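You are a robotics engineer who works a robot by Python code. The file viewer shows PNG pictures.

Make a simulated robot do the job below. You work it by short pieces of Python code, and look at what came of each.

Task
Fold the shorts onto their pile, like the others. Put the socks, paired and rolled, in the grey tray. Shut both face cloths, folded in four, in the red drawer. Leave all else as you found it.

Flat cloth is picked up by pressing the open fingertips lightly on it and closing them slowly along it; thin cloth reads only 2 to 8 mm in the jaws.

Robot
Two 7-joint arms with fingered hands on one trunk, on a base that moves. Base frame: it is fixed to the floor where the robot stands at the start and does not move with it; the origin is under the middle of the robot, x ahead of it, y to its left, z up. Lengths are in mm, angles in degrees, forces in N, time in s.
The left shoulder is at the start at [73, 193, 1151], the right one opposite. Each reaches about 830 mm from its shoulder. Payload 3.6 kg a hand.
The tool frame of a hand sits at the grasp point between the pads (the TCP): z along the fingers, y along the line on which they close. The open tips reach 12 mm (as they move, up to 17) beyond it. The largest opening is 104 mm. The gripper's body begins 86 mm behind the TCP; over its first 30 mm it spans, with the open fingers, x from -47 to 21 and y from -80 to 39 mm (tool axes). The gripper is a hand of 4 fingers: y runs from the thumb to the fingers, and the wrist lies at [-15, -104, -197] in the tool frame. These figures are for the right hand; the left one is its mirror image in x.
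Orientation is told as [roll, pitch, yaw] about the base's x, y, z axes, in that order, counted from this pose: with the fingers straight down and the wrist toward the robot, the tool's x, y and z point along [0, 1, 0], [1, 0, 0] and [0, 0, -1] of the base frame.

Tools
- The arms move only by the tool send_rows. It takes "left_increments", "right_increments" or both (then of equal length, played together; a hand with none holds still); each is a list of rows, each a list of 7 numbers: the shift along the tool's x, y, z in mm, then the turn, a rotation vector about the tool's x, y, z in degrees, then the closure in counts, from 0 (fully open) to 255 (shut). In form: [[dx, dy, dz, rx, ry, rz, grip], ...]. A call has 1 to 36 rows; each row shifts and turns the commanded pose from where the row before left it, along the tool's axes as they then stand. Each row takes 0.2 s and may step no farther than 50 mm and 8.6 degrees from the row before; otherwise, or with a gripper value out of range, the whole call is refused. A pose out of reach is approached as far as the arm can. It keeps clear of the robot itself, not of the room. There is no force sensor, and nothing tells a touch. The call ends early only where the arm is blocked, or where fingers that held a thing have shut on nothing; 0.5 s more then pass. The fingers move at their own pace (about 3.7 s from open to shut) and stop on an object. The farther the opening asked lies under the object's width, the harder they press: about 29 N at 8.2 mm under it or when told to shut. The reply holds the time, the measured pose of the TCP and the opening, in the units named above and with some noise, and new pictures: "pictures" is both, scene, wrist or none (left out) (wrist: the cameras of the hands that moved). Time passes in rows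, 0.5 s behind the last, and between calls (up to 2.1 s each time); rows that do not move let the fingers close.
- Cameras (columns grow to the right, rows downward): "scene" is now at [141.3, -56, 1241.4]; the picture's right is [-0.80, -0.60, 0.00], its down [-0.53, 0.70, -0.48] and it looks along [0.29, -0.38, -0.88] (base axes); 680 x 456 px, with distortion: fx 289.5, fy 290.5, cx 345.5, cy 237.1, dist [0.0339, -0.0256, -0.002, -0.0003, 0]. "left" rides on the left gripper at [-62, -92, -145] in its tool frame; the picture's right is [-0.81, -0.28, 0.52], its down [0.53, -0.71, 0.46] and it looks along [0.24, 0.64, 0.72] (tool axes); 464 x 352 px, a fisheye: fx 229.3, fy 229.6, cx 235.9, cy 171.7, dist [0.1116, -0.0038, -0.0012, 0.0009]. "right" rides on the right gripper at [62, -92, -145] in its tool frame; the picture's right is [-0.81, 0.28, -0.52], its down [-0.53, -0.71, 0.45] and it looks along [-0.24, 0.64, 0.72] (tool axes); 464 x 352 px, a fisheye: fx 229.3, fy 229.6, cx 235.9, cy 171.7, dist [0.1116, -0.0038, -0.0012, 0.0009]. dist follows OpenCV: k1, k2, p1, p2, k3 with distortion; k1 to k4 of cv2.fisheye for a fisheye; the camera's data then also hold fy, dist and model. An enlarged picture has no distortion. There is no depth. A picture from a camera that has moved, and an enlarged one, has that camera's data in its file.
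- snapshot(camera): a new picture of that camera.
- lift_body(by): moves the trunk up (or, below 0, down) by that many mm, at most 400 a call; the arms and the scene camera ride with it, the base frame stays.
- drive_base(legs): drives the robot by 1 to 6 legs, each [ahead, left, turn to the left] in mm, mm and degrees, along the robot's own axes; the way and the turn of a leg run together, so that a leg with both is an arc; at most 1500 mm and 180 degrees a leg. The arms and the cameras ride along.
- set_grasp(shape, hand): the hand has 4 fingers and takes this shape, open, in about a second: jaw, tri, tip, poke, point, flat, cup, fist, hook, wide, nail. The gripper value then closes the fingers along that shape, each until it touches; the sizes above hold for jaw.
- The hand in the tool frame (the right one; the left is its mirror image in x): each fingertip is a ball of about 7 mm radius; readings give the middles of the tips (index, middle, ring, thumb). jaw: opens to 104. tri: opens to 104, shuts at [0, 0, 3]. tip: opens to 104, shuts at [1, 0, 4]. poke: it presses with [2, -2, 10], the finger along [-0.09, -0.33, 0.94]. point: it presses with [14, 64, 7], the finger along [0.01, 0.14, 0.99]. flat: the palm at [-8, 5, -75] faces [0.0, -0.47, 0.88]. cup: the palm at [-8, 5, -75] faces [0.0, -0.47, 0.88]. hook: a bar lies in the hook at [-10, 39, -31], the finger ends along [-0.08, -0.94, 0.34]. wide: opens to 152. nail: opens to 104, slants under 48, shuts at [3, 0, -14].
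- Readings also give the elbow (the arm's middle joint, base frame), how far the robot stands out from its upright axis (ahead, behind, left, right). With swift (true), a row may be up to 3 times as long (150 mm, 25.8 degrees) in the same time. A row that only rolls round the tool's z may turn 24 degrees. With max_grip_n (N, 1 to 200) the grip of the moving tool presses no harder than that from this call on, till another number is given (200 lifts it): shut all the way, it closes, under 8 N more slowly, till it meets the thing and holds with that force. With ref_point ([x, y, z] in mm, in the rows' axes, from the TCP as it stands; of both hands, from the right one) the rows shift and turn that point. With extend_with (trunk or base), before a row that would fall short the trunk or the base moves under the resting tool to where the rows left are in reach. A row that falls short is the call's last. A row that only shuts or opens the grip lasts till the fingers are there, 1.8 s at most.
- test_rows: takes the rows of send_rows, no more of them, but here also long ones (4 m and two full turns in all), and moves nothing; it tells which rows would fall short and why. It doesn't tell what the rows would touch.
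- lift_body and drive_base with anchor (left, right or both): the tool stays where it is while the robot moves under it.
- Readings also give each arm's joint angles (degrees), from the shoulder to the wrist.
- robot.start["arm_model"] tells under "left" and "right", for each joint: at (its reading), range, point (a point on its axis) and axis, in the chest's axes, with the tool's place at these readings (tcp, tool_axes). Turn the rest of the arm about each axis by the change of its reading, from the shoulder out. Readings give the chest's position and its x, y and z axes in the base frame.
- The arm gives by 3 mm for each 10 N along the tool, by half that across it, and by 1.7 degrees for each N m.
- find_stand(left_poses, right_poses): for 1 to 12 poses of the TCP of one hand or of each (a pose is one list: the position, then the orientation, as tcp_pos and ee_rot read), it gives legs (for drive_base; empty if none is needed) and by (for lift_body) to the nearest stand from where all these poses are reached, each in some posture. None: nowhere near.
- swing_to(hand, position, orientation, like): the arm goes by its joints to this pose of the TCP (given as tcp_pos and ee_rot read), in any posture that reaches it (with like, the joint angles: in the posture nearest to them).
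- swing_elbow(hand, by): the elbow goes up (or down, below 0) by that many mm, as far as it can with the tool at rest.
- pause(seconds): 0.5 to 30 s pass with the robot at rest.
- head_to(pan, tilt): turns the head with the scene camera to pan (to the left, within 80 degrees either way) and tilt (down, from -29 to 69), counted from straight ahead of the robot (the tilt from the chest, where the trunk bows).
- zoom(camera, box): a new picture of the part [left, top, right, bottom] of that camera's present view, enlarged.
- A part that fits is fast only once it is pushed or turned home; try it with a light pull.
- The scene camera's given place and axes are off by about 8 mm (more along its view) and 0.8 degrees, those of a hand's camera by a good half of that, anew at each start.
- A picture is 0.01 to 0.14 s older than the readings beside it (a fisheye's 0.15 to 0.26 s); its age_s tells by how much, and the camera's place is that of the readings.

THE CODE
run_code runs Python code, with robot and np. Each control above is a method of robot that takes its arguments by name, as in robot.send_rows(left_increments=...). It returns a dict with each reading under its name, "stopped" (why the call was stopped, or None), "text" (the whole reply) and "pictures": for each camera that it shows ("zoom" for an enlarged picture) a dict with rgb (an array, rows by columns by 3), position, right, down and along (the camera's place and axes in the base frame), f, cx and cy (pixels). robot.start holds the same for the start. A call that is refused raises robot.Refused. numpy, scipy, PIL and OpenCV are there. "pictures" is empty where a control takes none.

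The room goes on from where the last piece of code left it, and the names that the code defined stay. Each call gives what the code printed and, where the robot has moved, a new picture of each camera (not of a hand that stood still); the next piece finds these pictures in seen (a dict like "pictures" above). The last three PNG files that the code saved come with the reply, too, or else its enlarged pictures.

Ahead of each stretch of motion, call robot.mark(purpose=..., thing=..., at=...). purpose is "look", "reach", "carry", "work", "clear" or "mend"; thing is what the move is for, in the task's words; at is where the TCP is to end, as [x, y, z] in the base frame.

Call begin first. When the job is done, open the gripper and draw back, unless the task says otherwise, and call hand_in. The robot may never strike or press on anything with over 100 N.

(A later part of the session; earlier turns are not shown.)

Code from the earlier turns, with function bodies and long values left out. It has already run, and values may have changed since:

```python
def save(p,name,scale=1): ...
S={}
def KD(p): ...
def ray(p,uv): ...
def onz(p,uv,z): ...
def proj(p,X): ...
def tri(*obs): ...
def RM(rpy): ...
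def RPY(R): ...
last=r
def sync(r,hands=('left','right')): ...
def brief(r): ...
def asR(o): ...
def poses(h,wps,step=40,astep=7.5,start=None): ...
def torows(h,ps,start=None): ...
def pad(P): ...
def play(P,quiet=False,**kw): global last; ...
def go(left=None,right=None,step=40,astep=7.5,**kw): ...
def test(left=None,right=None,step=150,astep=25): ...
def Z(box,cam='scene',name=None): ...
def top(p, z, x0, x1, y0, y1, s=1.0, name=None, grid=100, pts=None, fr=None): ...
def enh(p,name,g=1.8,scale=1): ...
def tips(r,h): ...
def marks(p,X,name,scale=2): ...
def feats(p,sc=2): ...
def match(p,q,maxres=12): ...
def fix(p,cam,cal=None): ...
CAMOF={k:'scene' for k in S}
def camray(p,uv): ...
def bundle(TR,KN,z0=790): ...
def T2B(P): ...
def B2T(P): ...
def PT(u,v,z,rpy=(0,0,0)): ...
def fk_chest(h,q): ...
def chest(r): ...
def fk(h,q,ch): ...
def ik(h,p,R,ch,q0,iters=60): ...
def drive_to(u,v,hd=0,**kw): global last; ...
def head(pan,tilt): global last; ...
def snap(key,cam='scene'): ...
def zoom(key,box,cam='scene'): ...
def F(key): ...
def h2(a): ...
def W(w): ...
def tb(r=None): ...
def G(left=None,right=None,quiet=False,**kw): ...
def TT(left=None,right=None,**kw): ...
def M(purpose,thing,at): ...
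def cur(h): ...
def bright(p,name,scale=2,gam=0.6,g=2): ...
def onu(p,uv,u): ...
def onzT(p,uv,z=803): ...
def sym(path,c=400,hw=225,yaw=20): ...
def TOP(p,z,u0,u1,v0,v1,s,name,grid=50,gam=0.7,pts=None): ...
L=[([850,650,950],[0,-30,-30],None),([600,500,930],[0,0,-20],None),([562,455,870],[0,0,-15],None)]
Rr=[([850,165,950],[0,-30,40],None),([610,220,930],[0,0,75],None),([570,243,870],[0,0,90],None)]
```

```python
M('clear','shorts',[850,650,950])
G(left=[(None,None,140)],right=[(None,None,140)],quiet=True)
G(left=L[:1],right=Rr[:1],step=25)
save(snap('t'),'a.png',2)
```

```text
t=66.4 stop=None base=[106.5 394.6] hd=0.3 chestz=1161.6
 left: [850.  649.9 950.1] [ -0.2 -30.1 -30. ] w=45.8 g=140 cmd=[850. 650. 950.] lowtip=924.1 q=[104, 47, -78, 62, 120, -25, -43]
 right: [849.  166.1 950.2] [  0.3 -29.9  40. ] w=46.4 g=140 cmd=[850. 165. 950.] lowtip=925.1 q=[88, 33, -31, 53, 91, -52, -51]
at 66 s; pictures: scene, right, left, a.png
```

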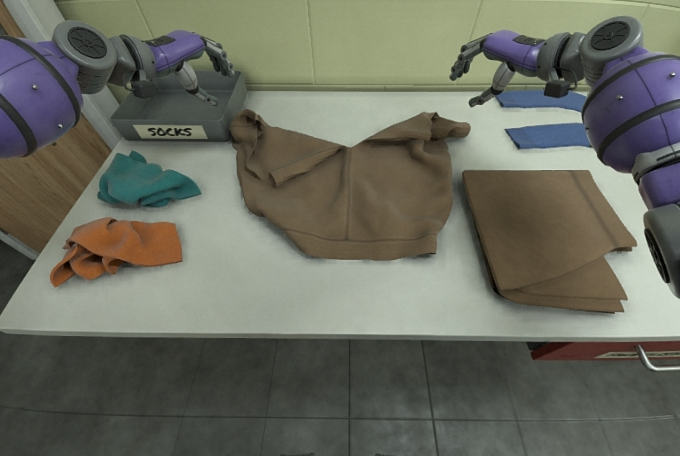

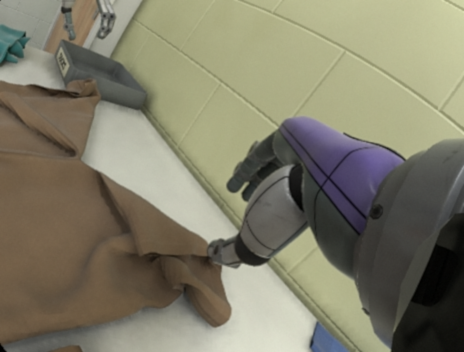

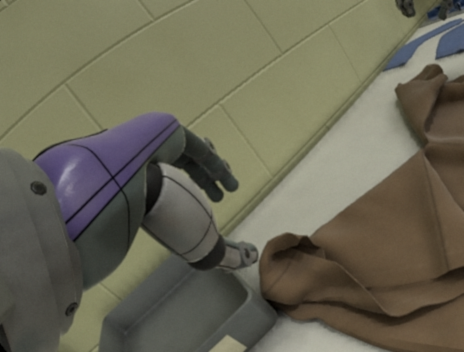

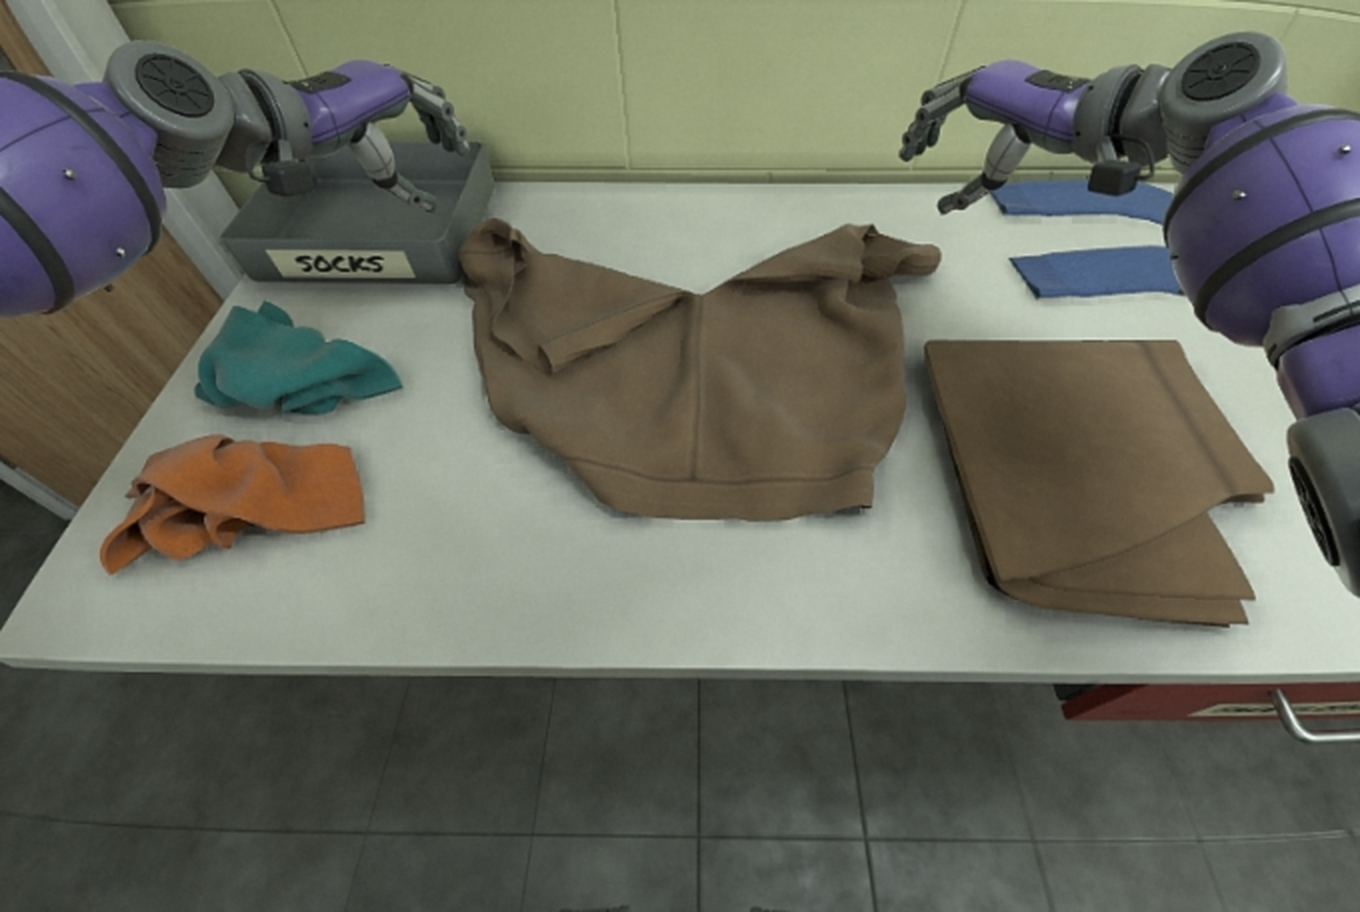

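```python
M('reach','shorts',[562,455,870])
G(left=L[1:],right=Rr[1:])
bright(snap('l1','left'),'z1.png'); bright(snap('r1','right'),'z2.png')
```

```text
t=69.0 stop=None base=[106.5 394.6] hd=0.3 chestz=1161.4
 left: [561.4 454.2 869.8] [  0.2  -0.1 -15.2] w=45.8 g=140 cmd=[562. 455. 870.] lowtip=858.6 q=[120, 41, -109, 130, 40, -70, 87]
 right: [569.1 243.6 871. ] [-0.2 -0.2 89.9] w=46.4 g=140 cmd=[570. 243. 870.] lowtip=860.0 q=[74, 50, -44, 105, 93, -79, -49]
at 69 s; pictures: scene, right, left, z1.png, z2.png
```

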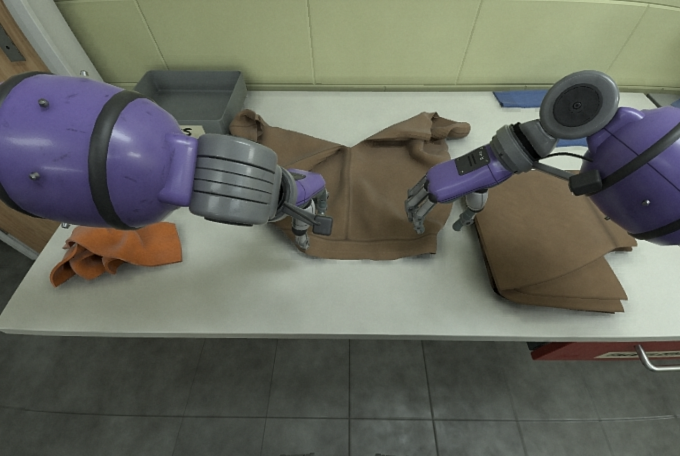

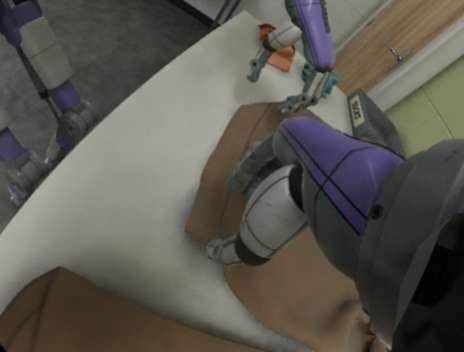

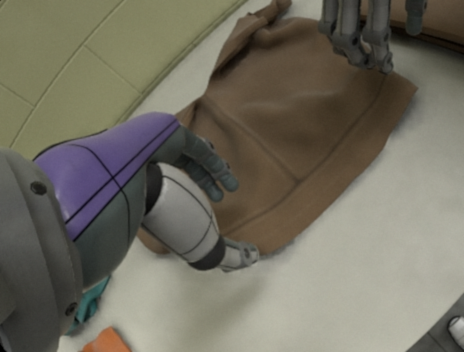

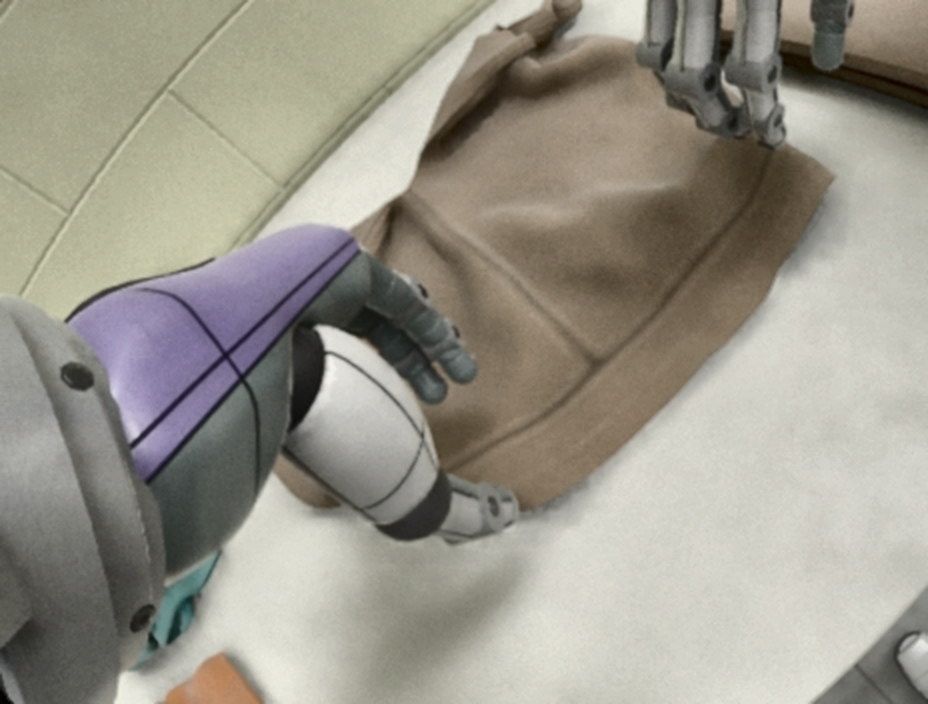

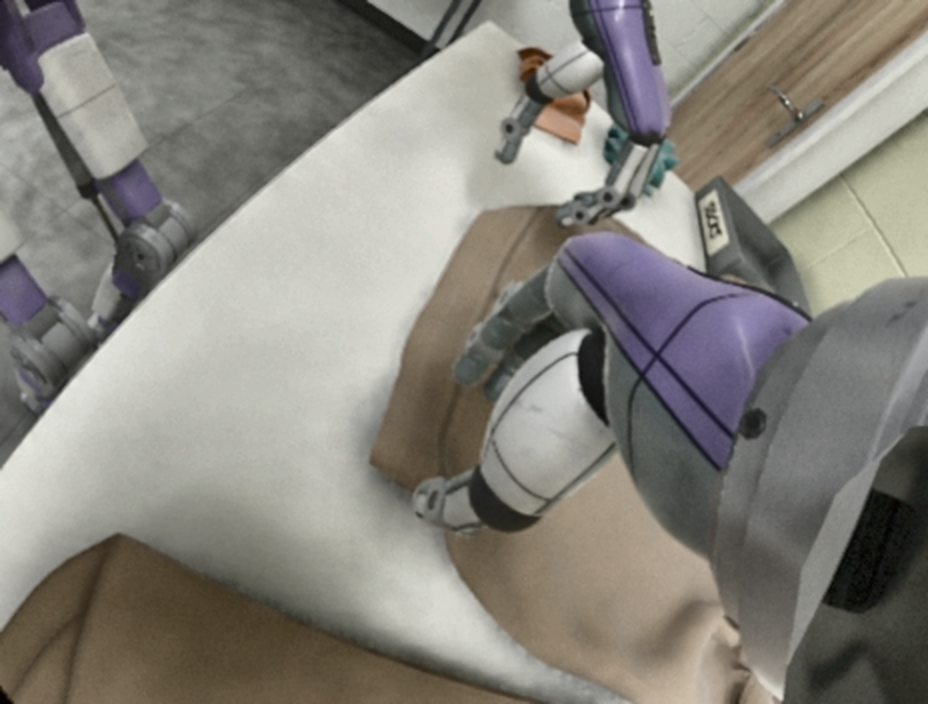

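```python
def triT(*obs):
    X,e=tri(*[(F(k),uv) for k,uv in obs]); print(B2T(X),e); return B2T(X)
triT(('r1',h2((372,461))),('k2',h2((920,727))),('l1',h2((834,177))))
triT(('r1',h2((480,212))),('k1',h2((775,712))))
triT(('l1',h2((600,360))),('k1',h2((1250,600))));
```

```text
[548.7 236.8 814. ] [0.6, 1.0, 0.7]
[549.6 478.8 806. ] [7.6, 7.6]
[563.1 395.9 836.2] [0.1, 0.1]
at 69 s; pictures: none, as the robot has not moved
```

```python
G(left=[([551,452,835],None,None,2),([551,452,817],None,None,2)],right=[([566,245,835],None,None,2),([566,245,816],None,None,2)])
G(left=[(None,None,255),([551,452,815],None,None,1)],right=[(None,None,255),([566,245,814],None,None,1)])
M('work','shorts',[560,450,960])
G(left=[([551,452,840],None,None,2),([560,450,960],None,None,5)],right=[([566,245,840],None,None,2),([570,250,920],None,None,5)])
save(snap('t'),'a.png',2);bright(snap('l1','left'),'z1.png'); bright(snap('r1','right'),'z2.png')
```

```text
t=70.1 stop=None base=[106.4 394.7] hd=0.3 chestz=1161.7
 left: [551.  451.3 817. ] [  0.2  -0.1 -15.3] w=45.8 g=140 cmd=[551. 452. 817.] lowtip=805.8 q=[113, 39, -113, 128, 30, -68, 91]
 right: [564.4 245.6 816.6] [-0.1 -0.2 89.8] w=46.4 g=140 cmd=[566. 245. 816.] lowtip=805.6 q=[68, 49, -46, 102, 89, -74, -54]
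t=75.8 stop=None base=[106.5 394.6] hd=0.3 chestz=1161.7
 left: [551.  451.3 815.1] [  0.2  -0.1 -15.3] w=0.0 g=255 cmd=[551. 452. 815.] lowtip=804.1 q=[113, 39, -113, 127, 29, -68, 91]
 right: [565.  245.8 815.5] [-0.2 -0.2 89.9] w=0.0 g=255 cmd=[566. 245. 814.] lowtip=803.9 q=[68, 49, -46, 102, 89, -74, -54]
t=77.6 stop=None base=[106.4 394.7] hd=0.3 chestz=1161.5
 left: [559.4 449.6 960.6] [  0.2  -0.1 -15.3] w=0.0 g=255 cmd=[560. 450. 960.] lowtip=949.6 q=[132, 42, -102, 133, 57, -73, 82]
 right: [569.3 250.4 921. ] [-0.2 -0.2 89.9] w=0.0 g=255 cmd=[570. 250. 920.] lowtip=909.4 q=[79, 49, -42, 107, 95, -84, -44]
at 79 s; pictures: scene, right, left, a.png, z1.png, z2.png
```

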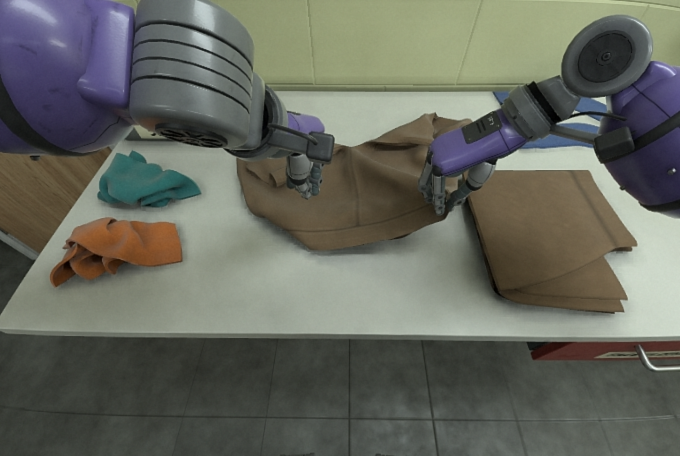

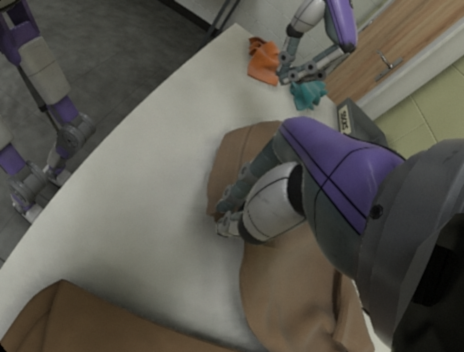

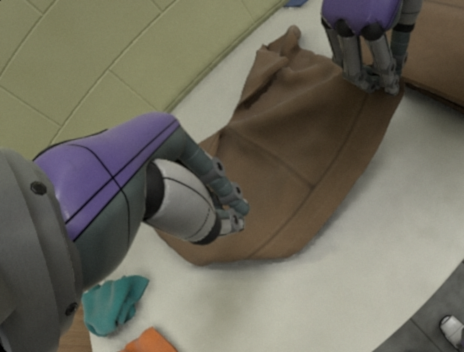

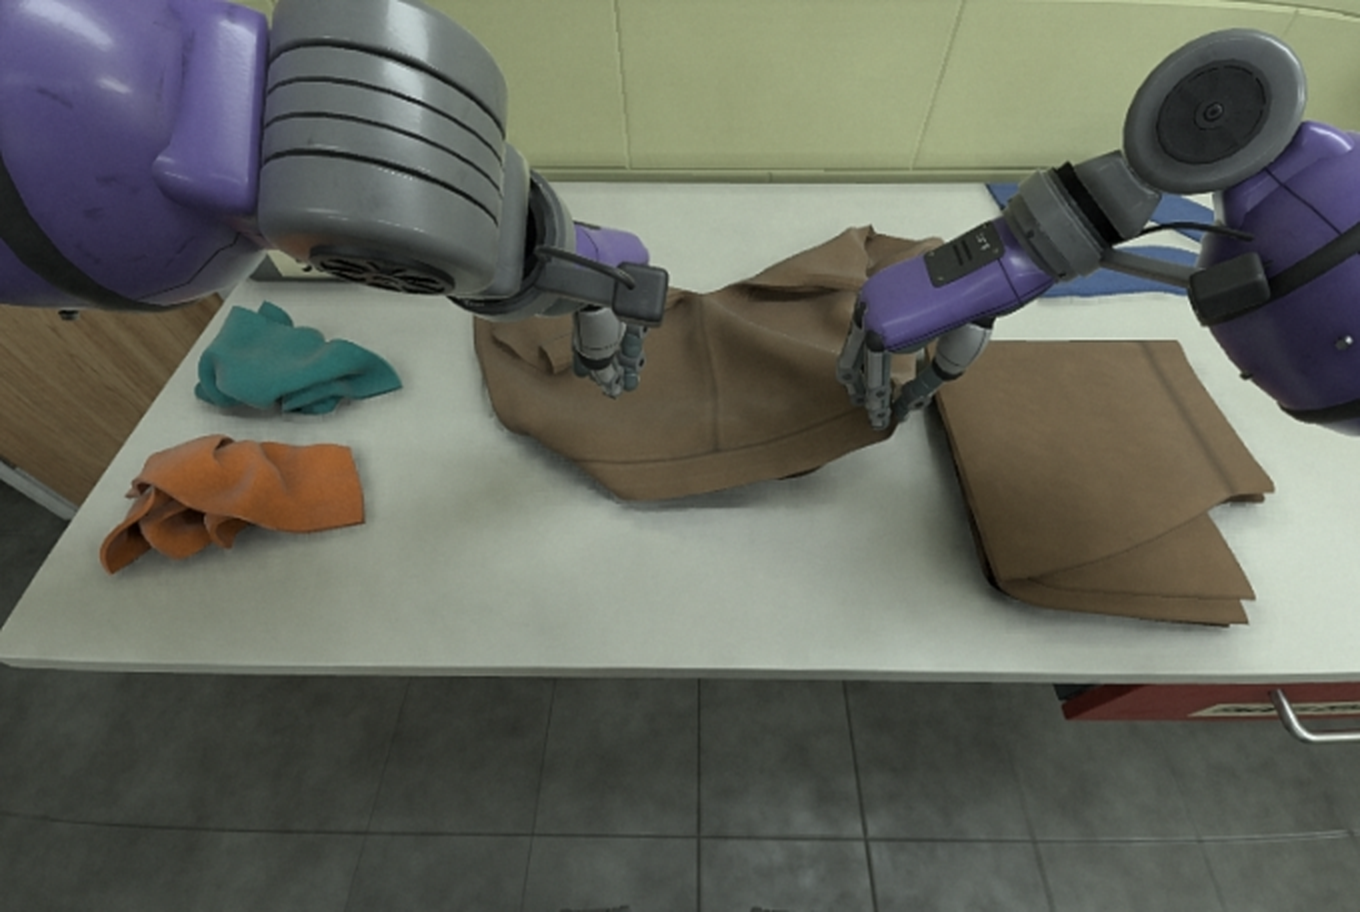

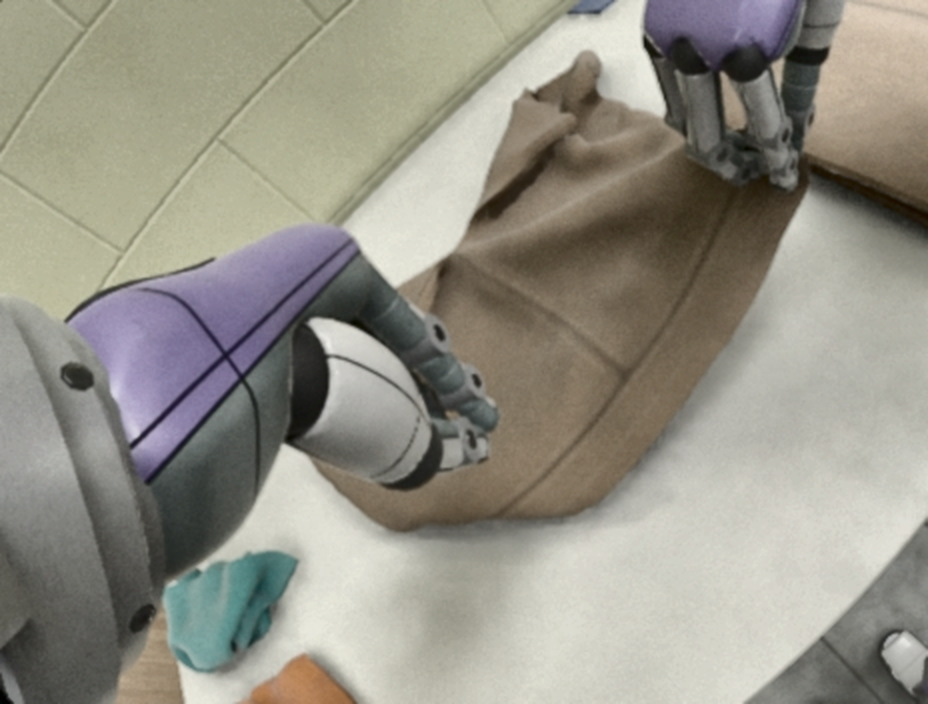

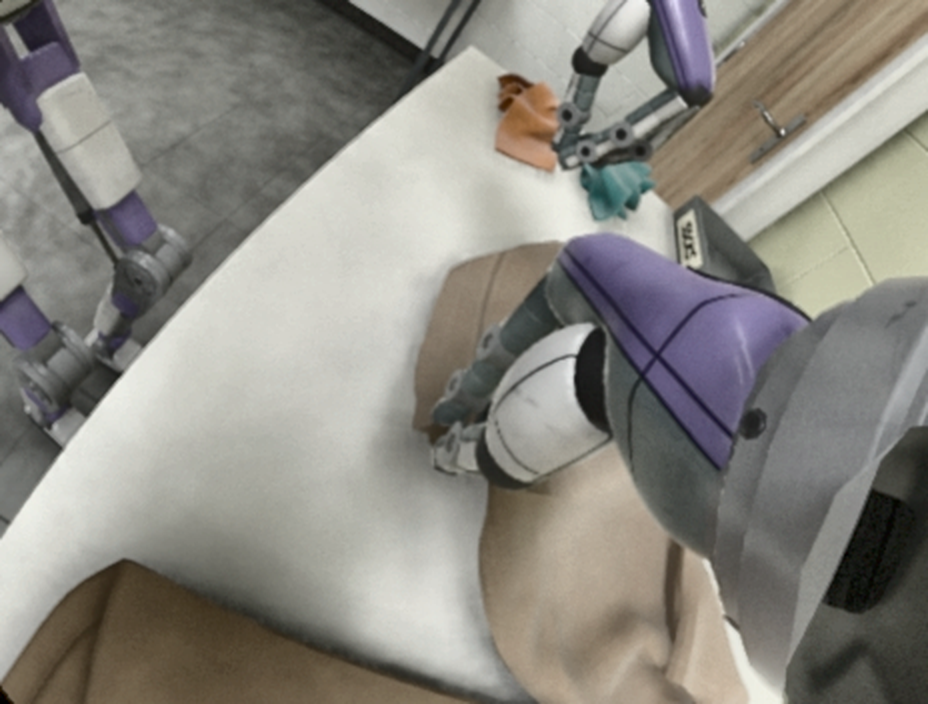

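```python
L=[([580,720,960],[0,0,-45],140,10)]
Rr=[([600,330,1100],[0,-15,80],None,6),([610,400,1200],[0,-25,75],None,4)]
t=TT(left=L,right=Rr,step=80)
if 'every row' in t['text']:
    M('mend','shorts',[610,400,1200])
    G(left=L,right=Rr)
    save(snap('t'),'a.png',2);bright(snap('l1','left'),'z1.png')
```

```text
every row is in reach
t=83.2 stop=None base=[106.5 394.6] hd=0.3 chestz=1161.7
 left: [579.  719.4 960.8] [ -0.    0.1 -45.2] w=47.0 g=140 cmd=[580. 720. 960.] lowtip=949.7 q=[130, 84, -101, 109, 106, -56, -26]
 right: [ 609.4  400.6 1200.7] [  0.1 -24.9  74.9] w=0.0 g=255 cmd=[ 610.  400. 1200.] lowtip=1186.0 q=[108, 29, -37, 99, 96, -77, -8]
at 84 s; pictures: scene, right, left, a.png, z1.png
```

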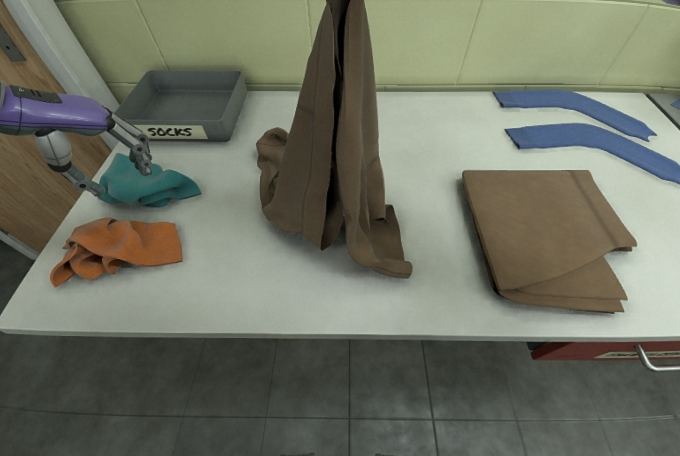

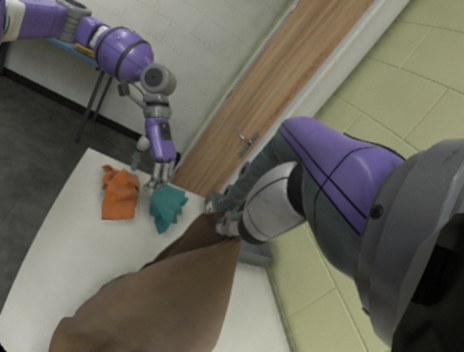

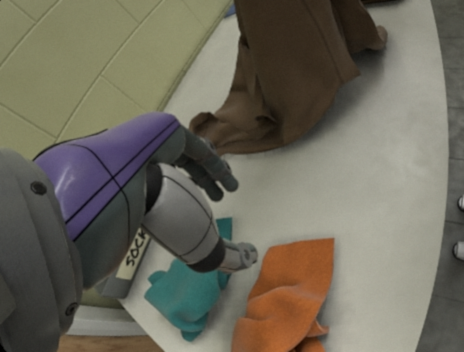

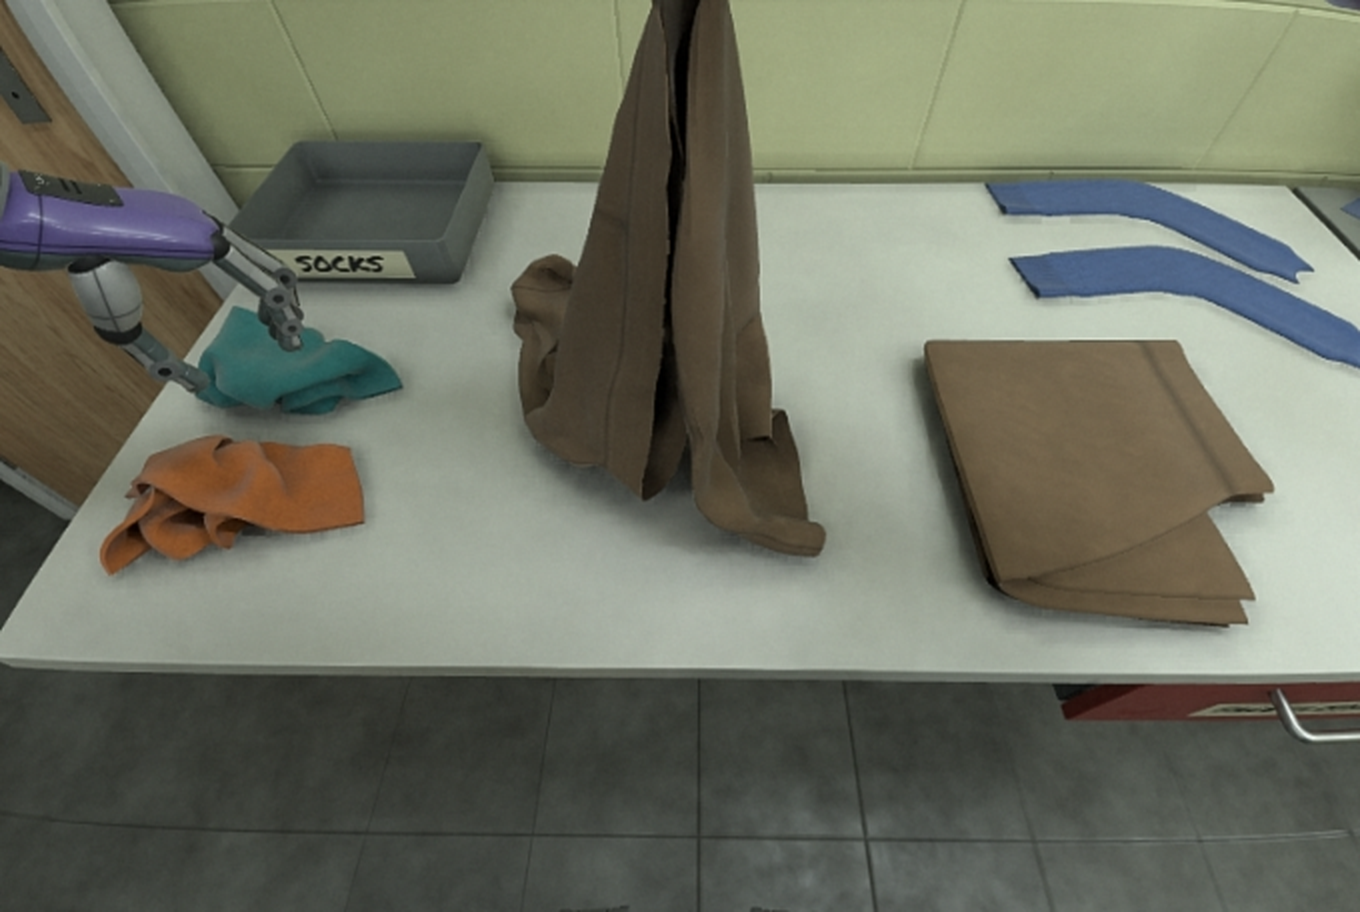

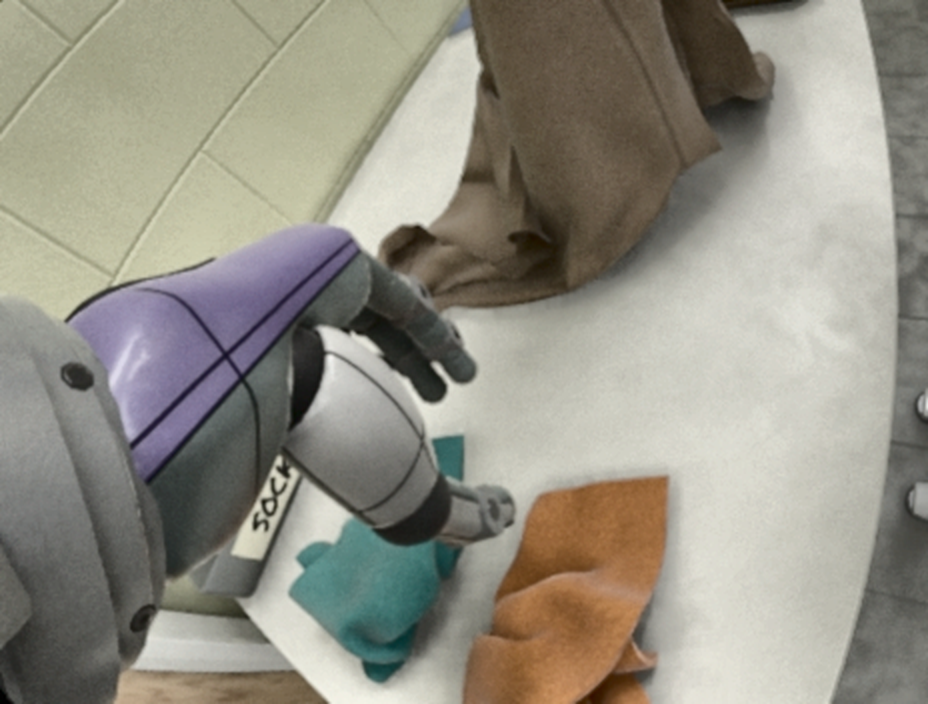

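```python
bright(zoom('m1',[255,160,420,285]),'z1.png')
bright(zoom('m2',[280,20,400,150],'left'),'z2.png')
triT(('t',h2((646,498))),('l1',h2((720,148))));
```

```text
[541.7 436.1 836.5] [0.8, 0.8]
at 84 s; pictures: z1.png, z2.png
```

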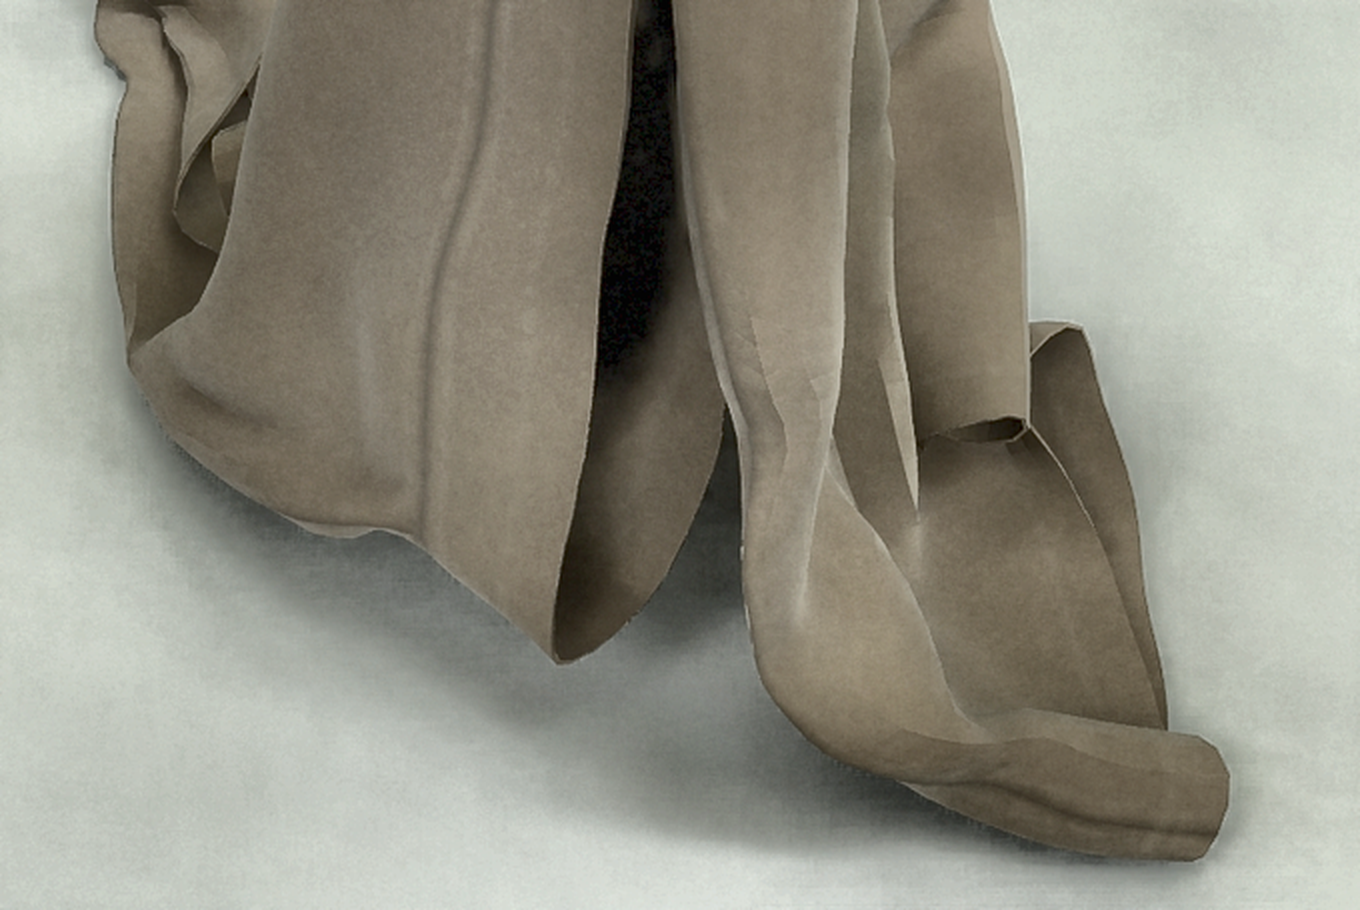

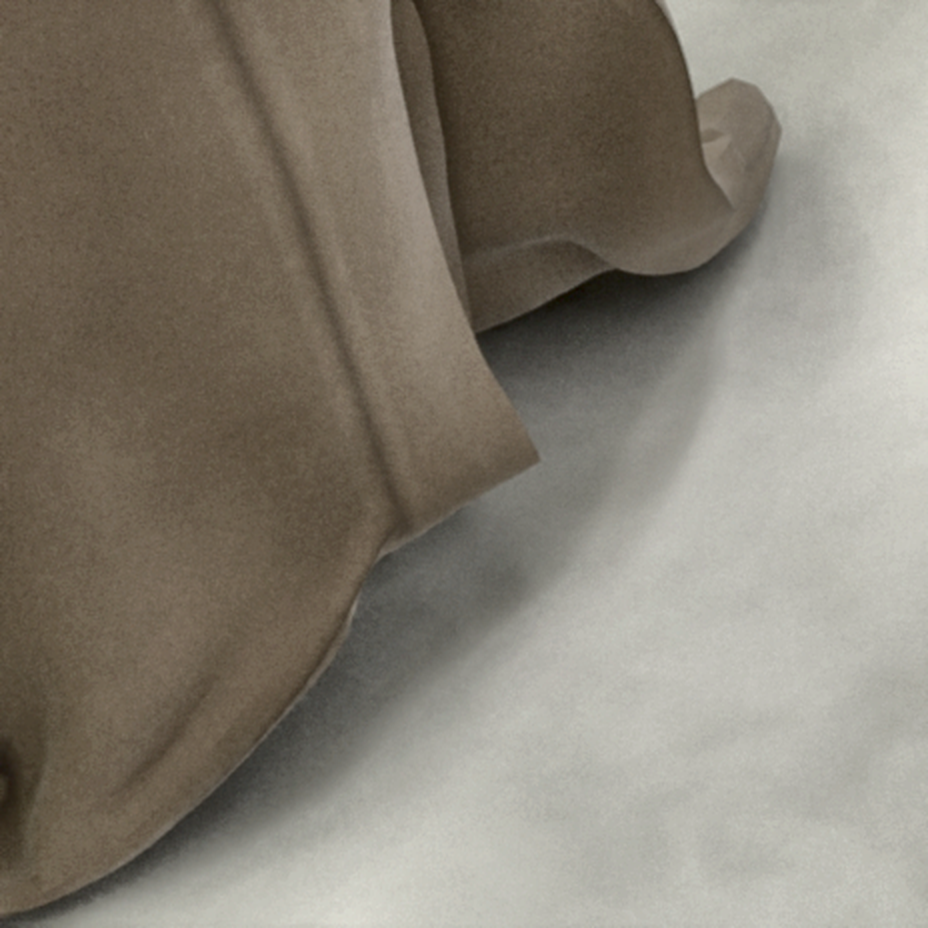

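```python
Rr=[([630,590,1215],[0,-25,75],None,7),([615,545,1150],[0,-22,78],None,3),([580,420,1060],[0,-12,85],None,5),([560,300,950],[0,0,90],None,5)]
L=[([620,860,990],[0,0,10],140,7),([640,850,980],[0,0,50],140,13)]
t=TT(left=L+[([600,640,900],[0,0,80],None),([600,630,814],[0,0,80],None)],right=Rr,step=80)
```

```text
every row is in reach
at 84 s; pictures: scene
```

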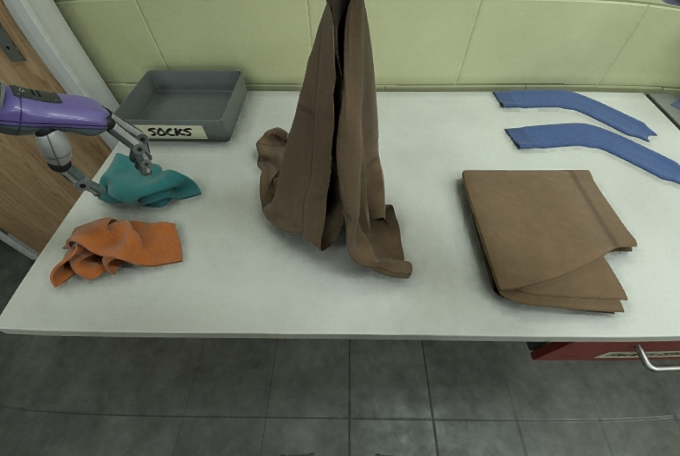

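```python
M('work','shorts',[560,300,950])
G(left=L,right=Rr)
save(snap('t'),'a.png',2);bright(snap('l1','left'),'z1.png')
```

```text
t=88.6 stop=None base=[106.5 394.6] hd=0.3 chestz=1161.6
 left: [639.5 850.  980.6] [-0.1 -0.2 50.3] w=47.0 g=140 cmd=[640. 850. 980.] lowtip=969.7 q=[136, 75, -105, 102, 58, -82, 79]
 right: [558.7 300.3 949.9] [-0.2 -0.3 90.2] w=0.0 g=255 cmd=[560. 300. 950.] lowtip=938.3 q=[87, 46, -48, 111, 95, -82, -34]
at 89 s; pictures: scene, right, left, a.png, z1.png
```

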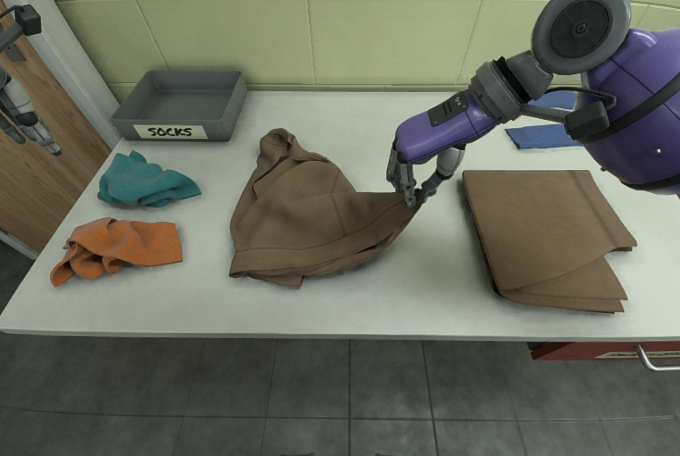

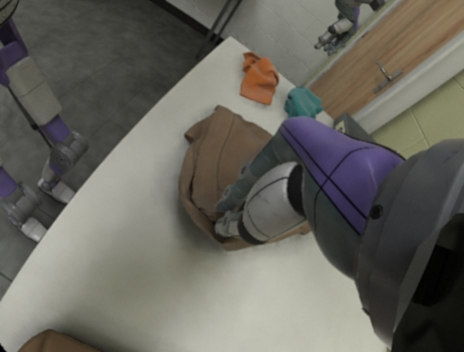

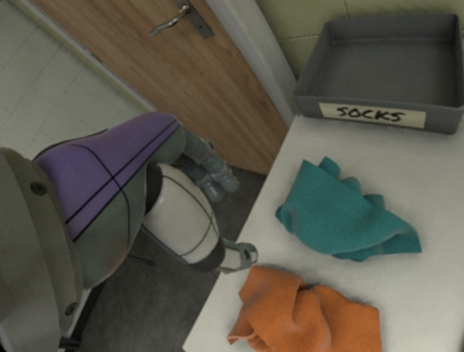

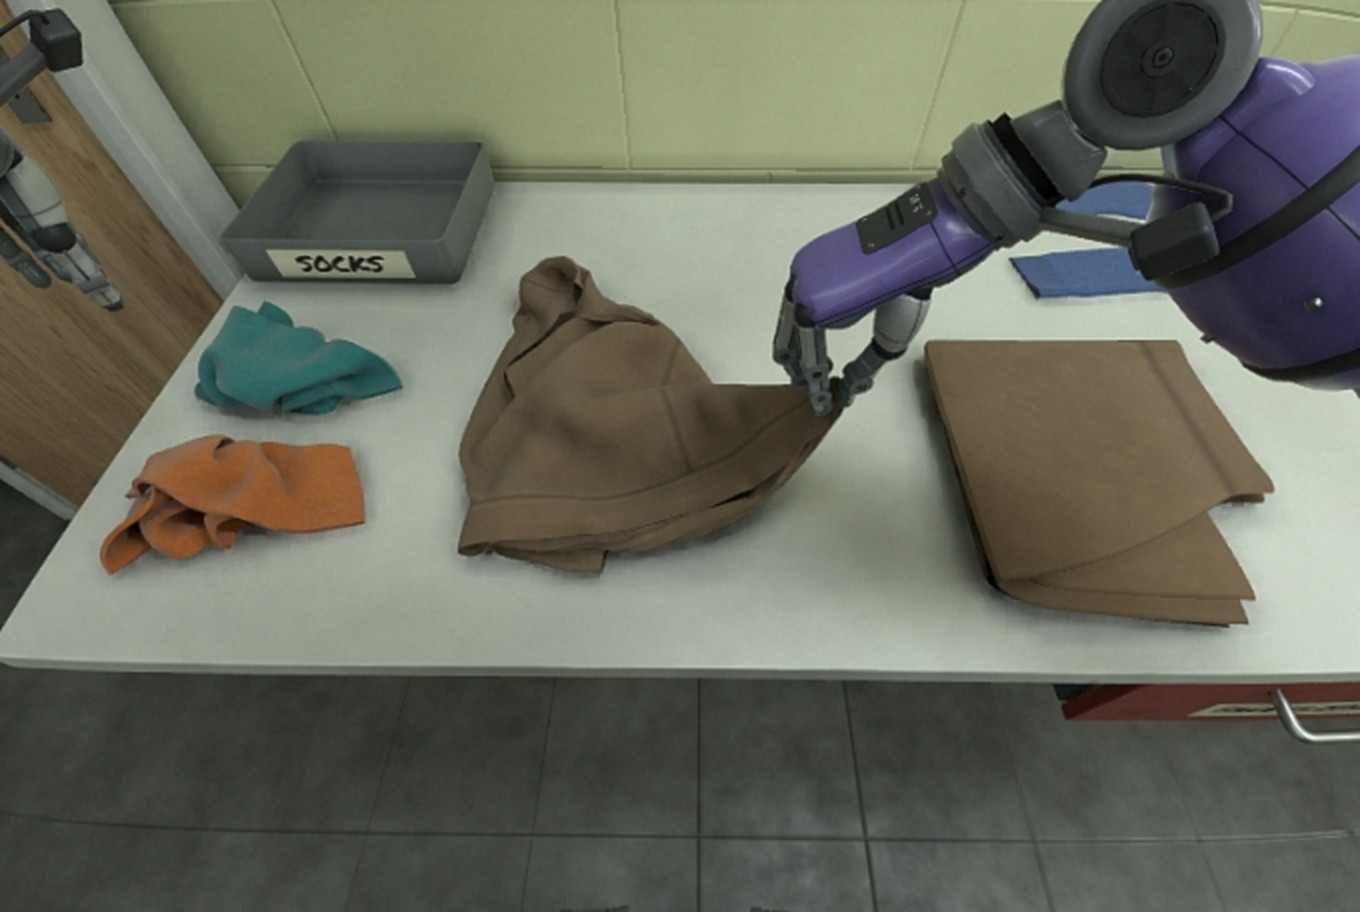

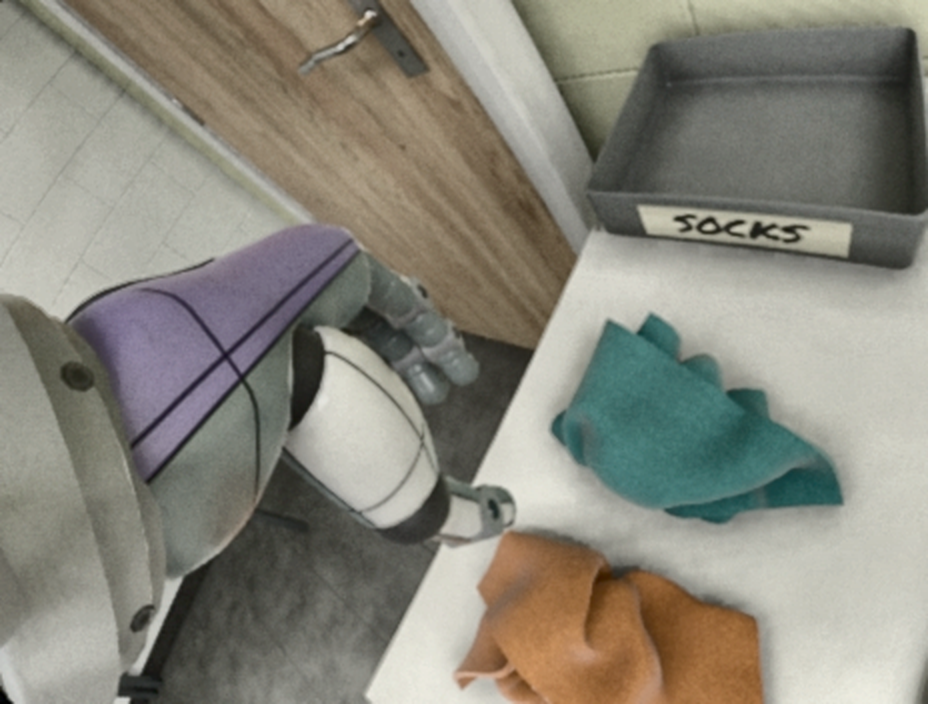

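```python
S['cl_l']=S['l1'];CAMOF['cl_l']='left'
bright(zoom('n1',[215,215,325,295]),'z1.png')
bright(zoom('n2',[175,90,265,160],'right'),'z2.png')
```

```text
at 89 s; pictures: z1.png, z2.png
```

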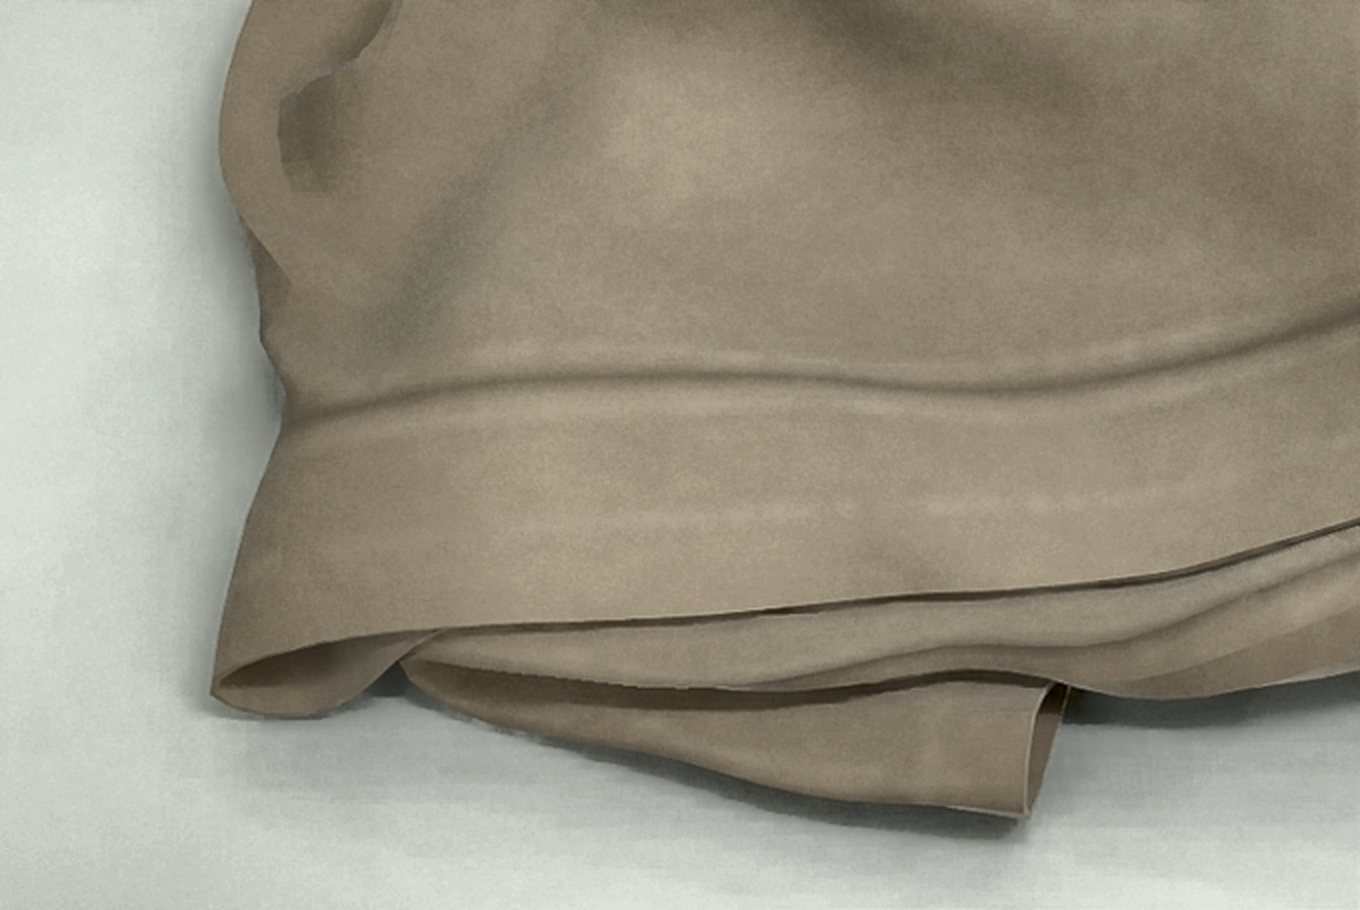

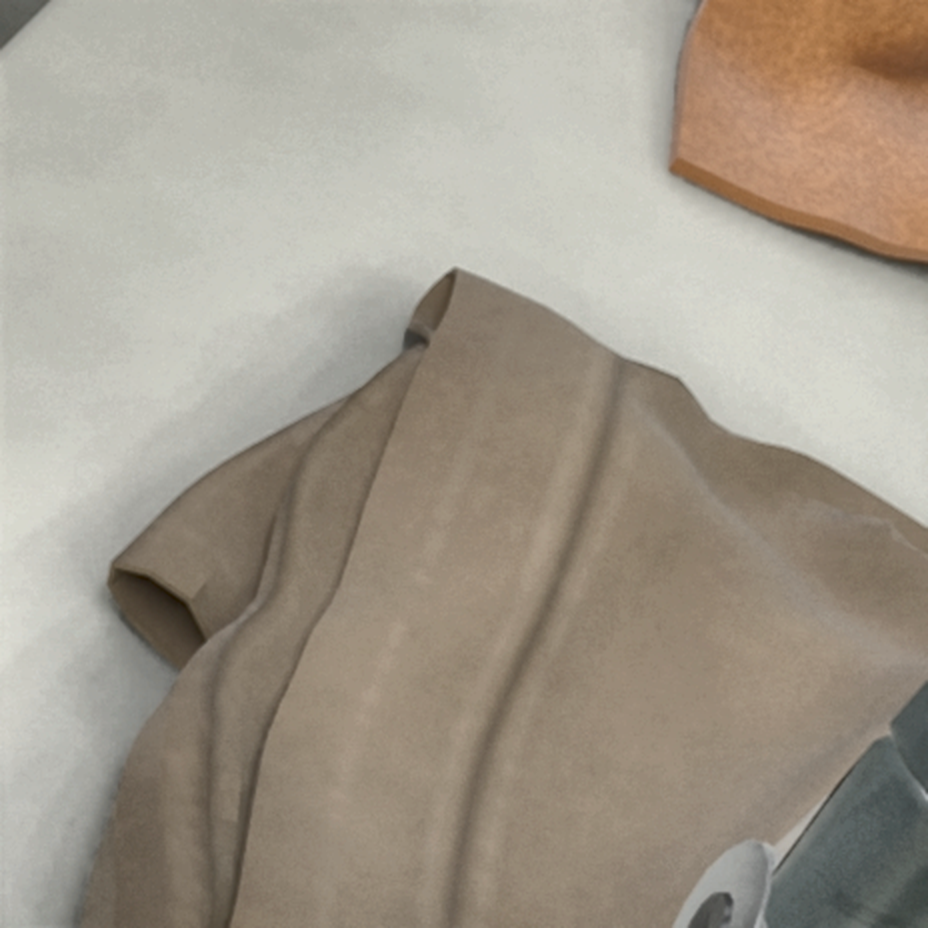

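```python
triT(('n1',h2((212,692))),('n2',h2((457,268))))
triT(('n1',h2((285,418))),('n2',h2((622,358))))
print(onzT(F('n1'),h2((400,662)),810))
triT(('n1',h2((1025,815))),('n2',h2((112,570))));
```

```text
[503.4 596.9 809.8] [0.7, 0.7]
[541.5 589.7 823.2] [1.3, 1.3]
[507.9 569.1 810. ]
[482.9 471.6 812.5] [0.2, 0.2]
at 89 s; pictures: none, as the robot has not moved
```

```python
L=[([530,640,900],[0,0,78],175),([517,599,850],[0,0,80],175,3),([517,599,824],None,None,2),([517,599,813],None,None,2)]
t=TT(left=L,step=80)
if 'every row' in t['text']:
    M('reach','shorts',[517,599,813])
    G(left=L)
    bright(zoom('t',[140,110,330,290],'left'),'z1.png',1.5)
    print(B2T(tips(last,'left')))
```

```text
every row is in reach
t=91.9 stop=None base=[106.5 394.6] hd=0.3 chestz=1161.0
 left: [517.  597.8 814.7] [-0.2  0.  79.9] w=31.6 g=175 cmd=[517. 599. 813.] lowtip=803.3 q=[118, 38, -117, 122, 65, -103, 168]
 right: [558.7 300.5 950.3] [-0.2 -0.2 90.2] w=0.0 g=255 cmd=[560. 300. 950.] lowtip=938.7 q=[87, 46, -48, 111, 95, -82, -33]
[[526.8 619.9 811.1]
 [509.6 622.7 810.3]
 [494.5 626.5 814.5]
 [513.1 574.3 811.2]]
at 92 s; pictures: scene, left, z1.png
```

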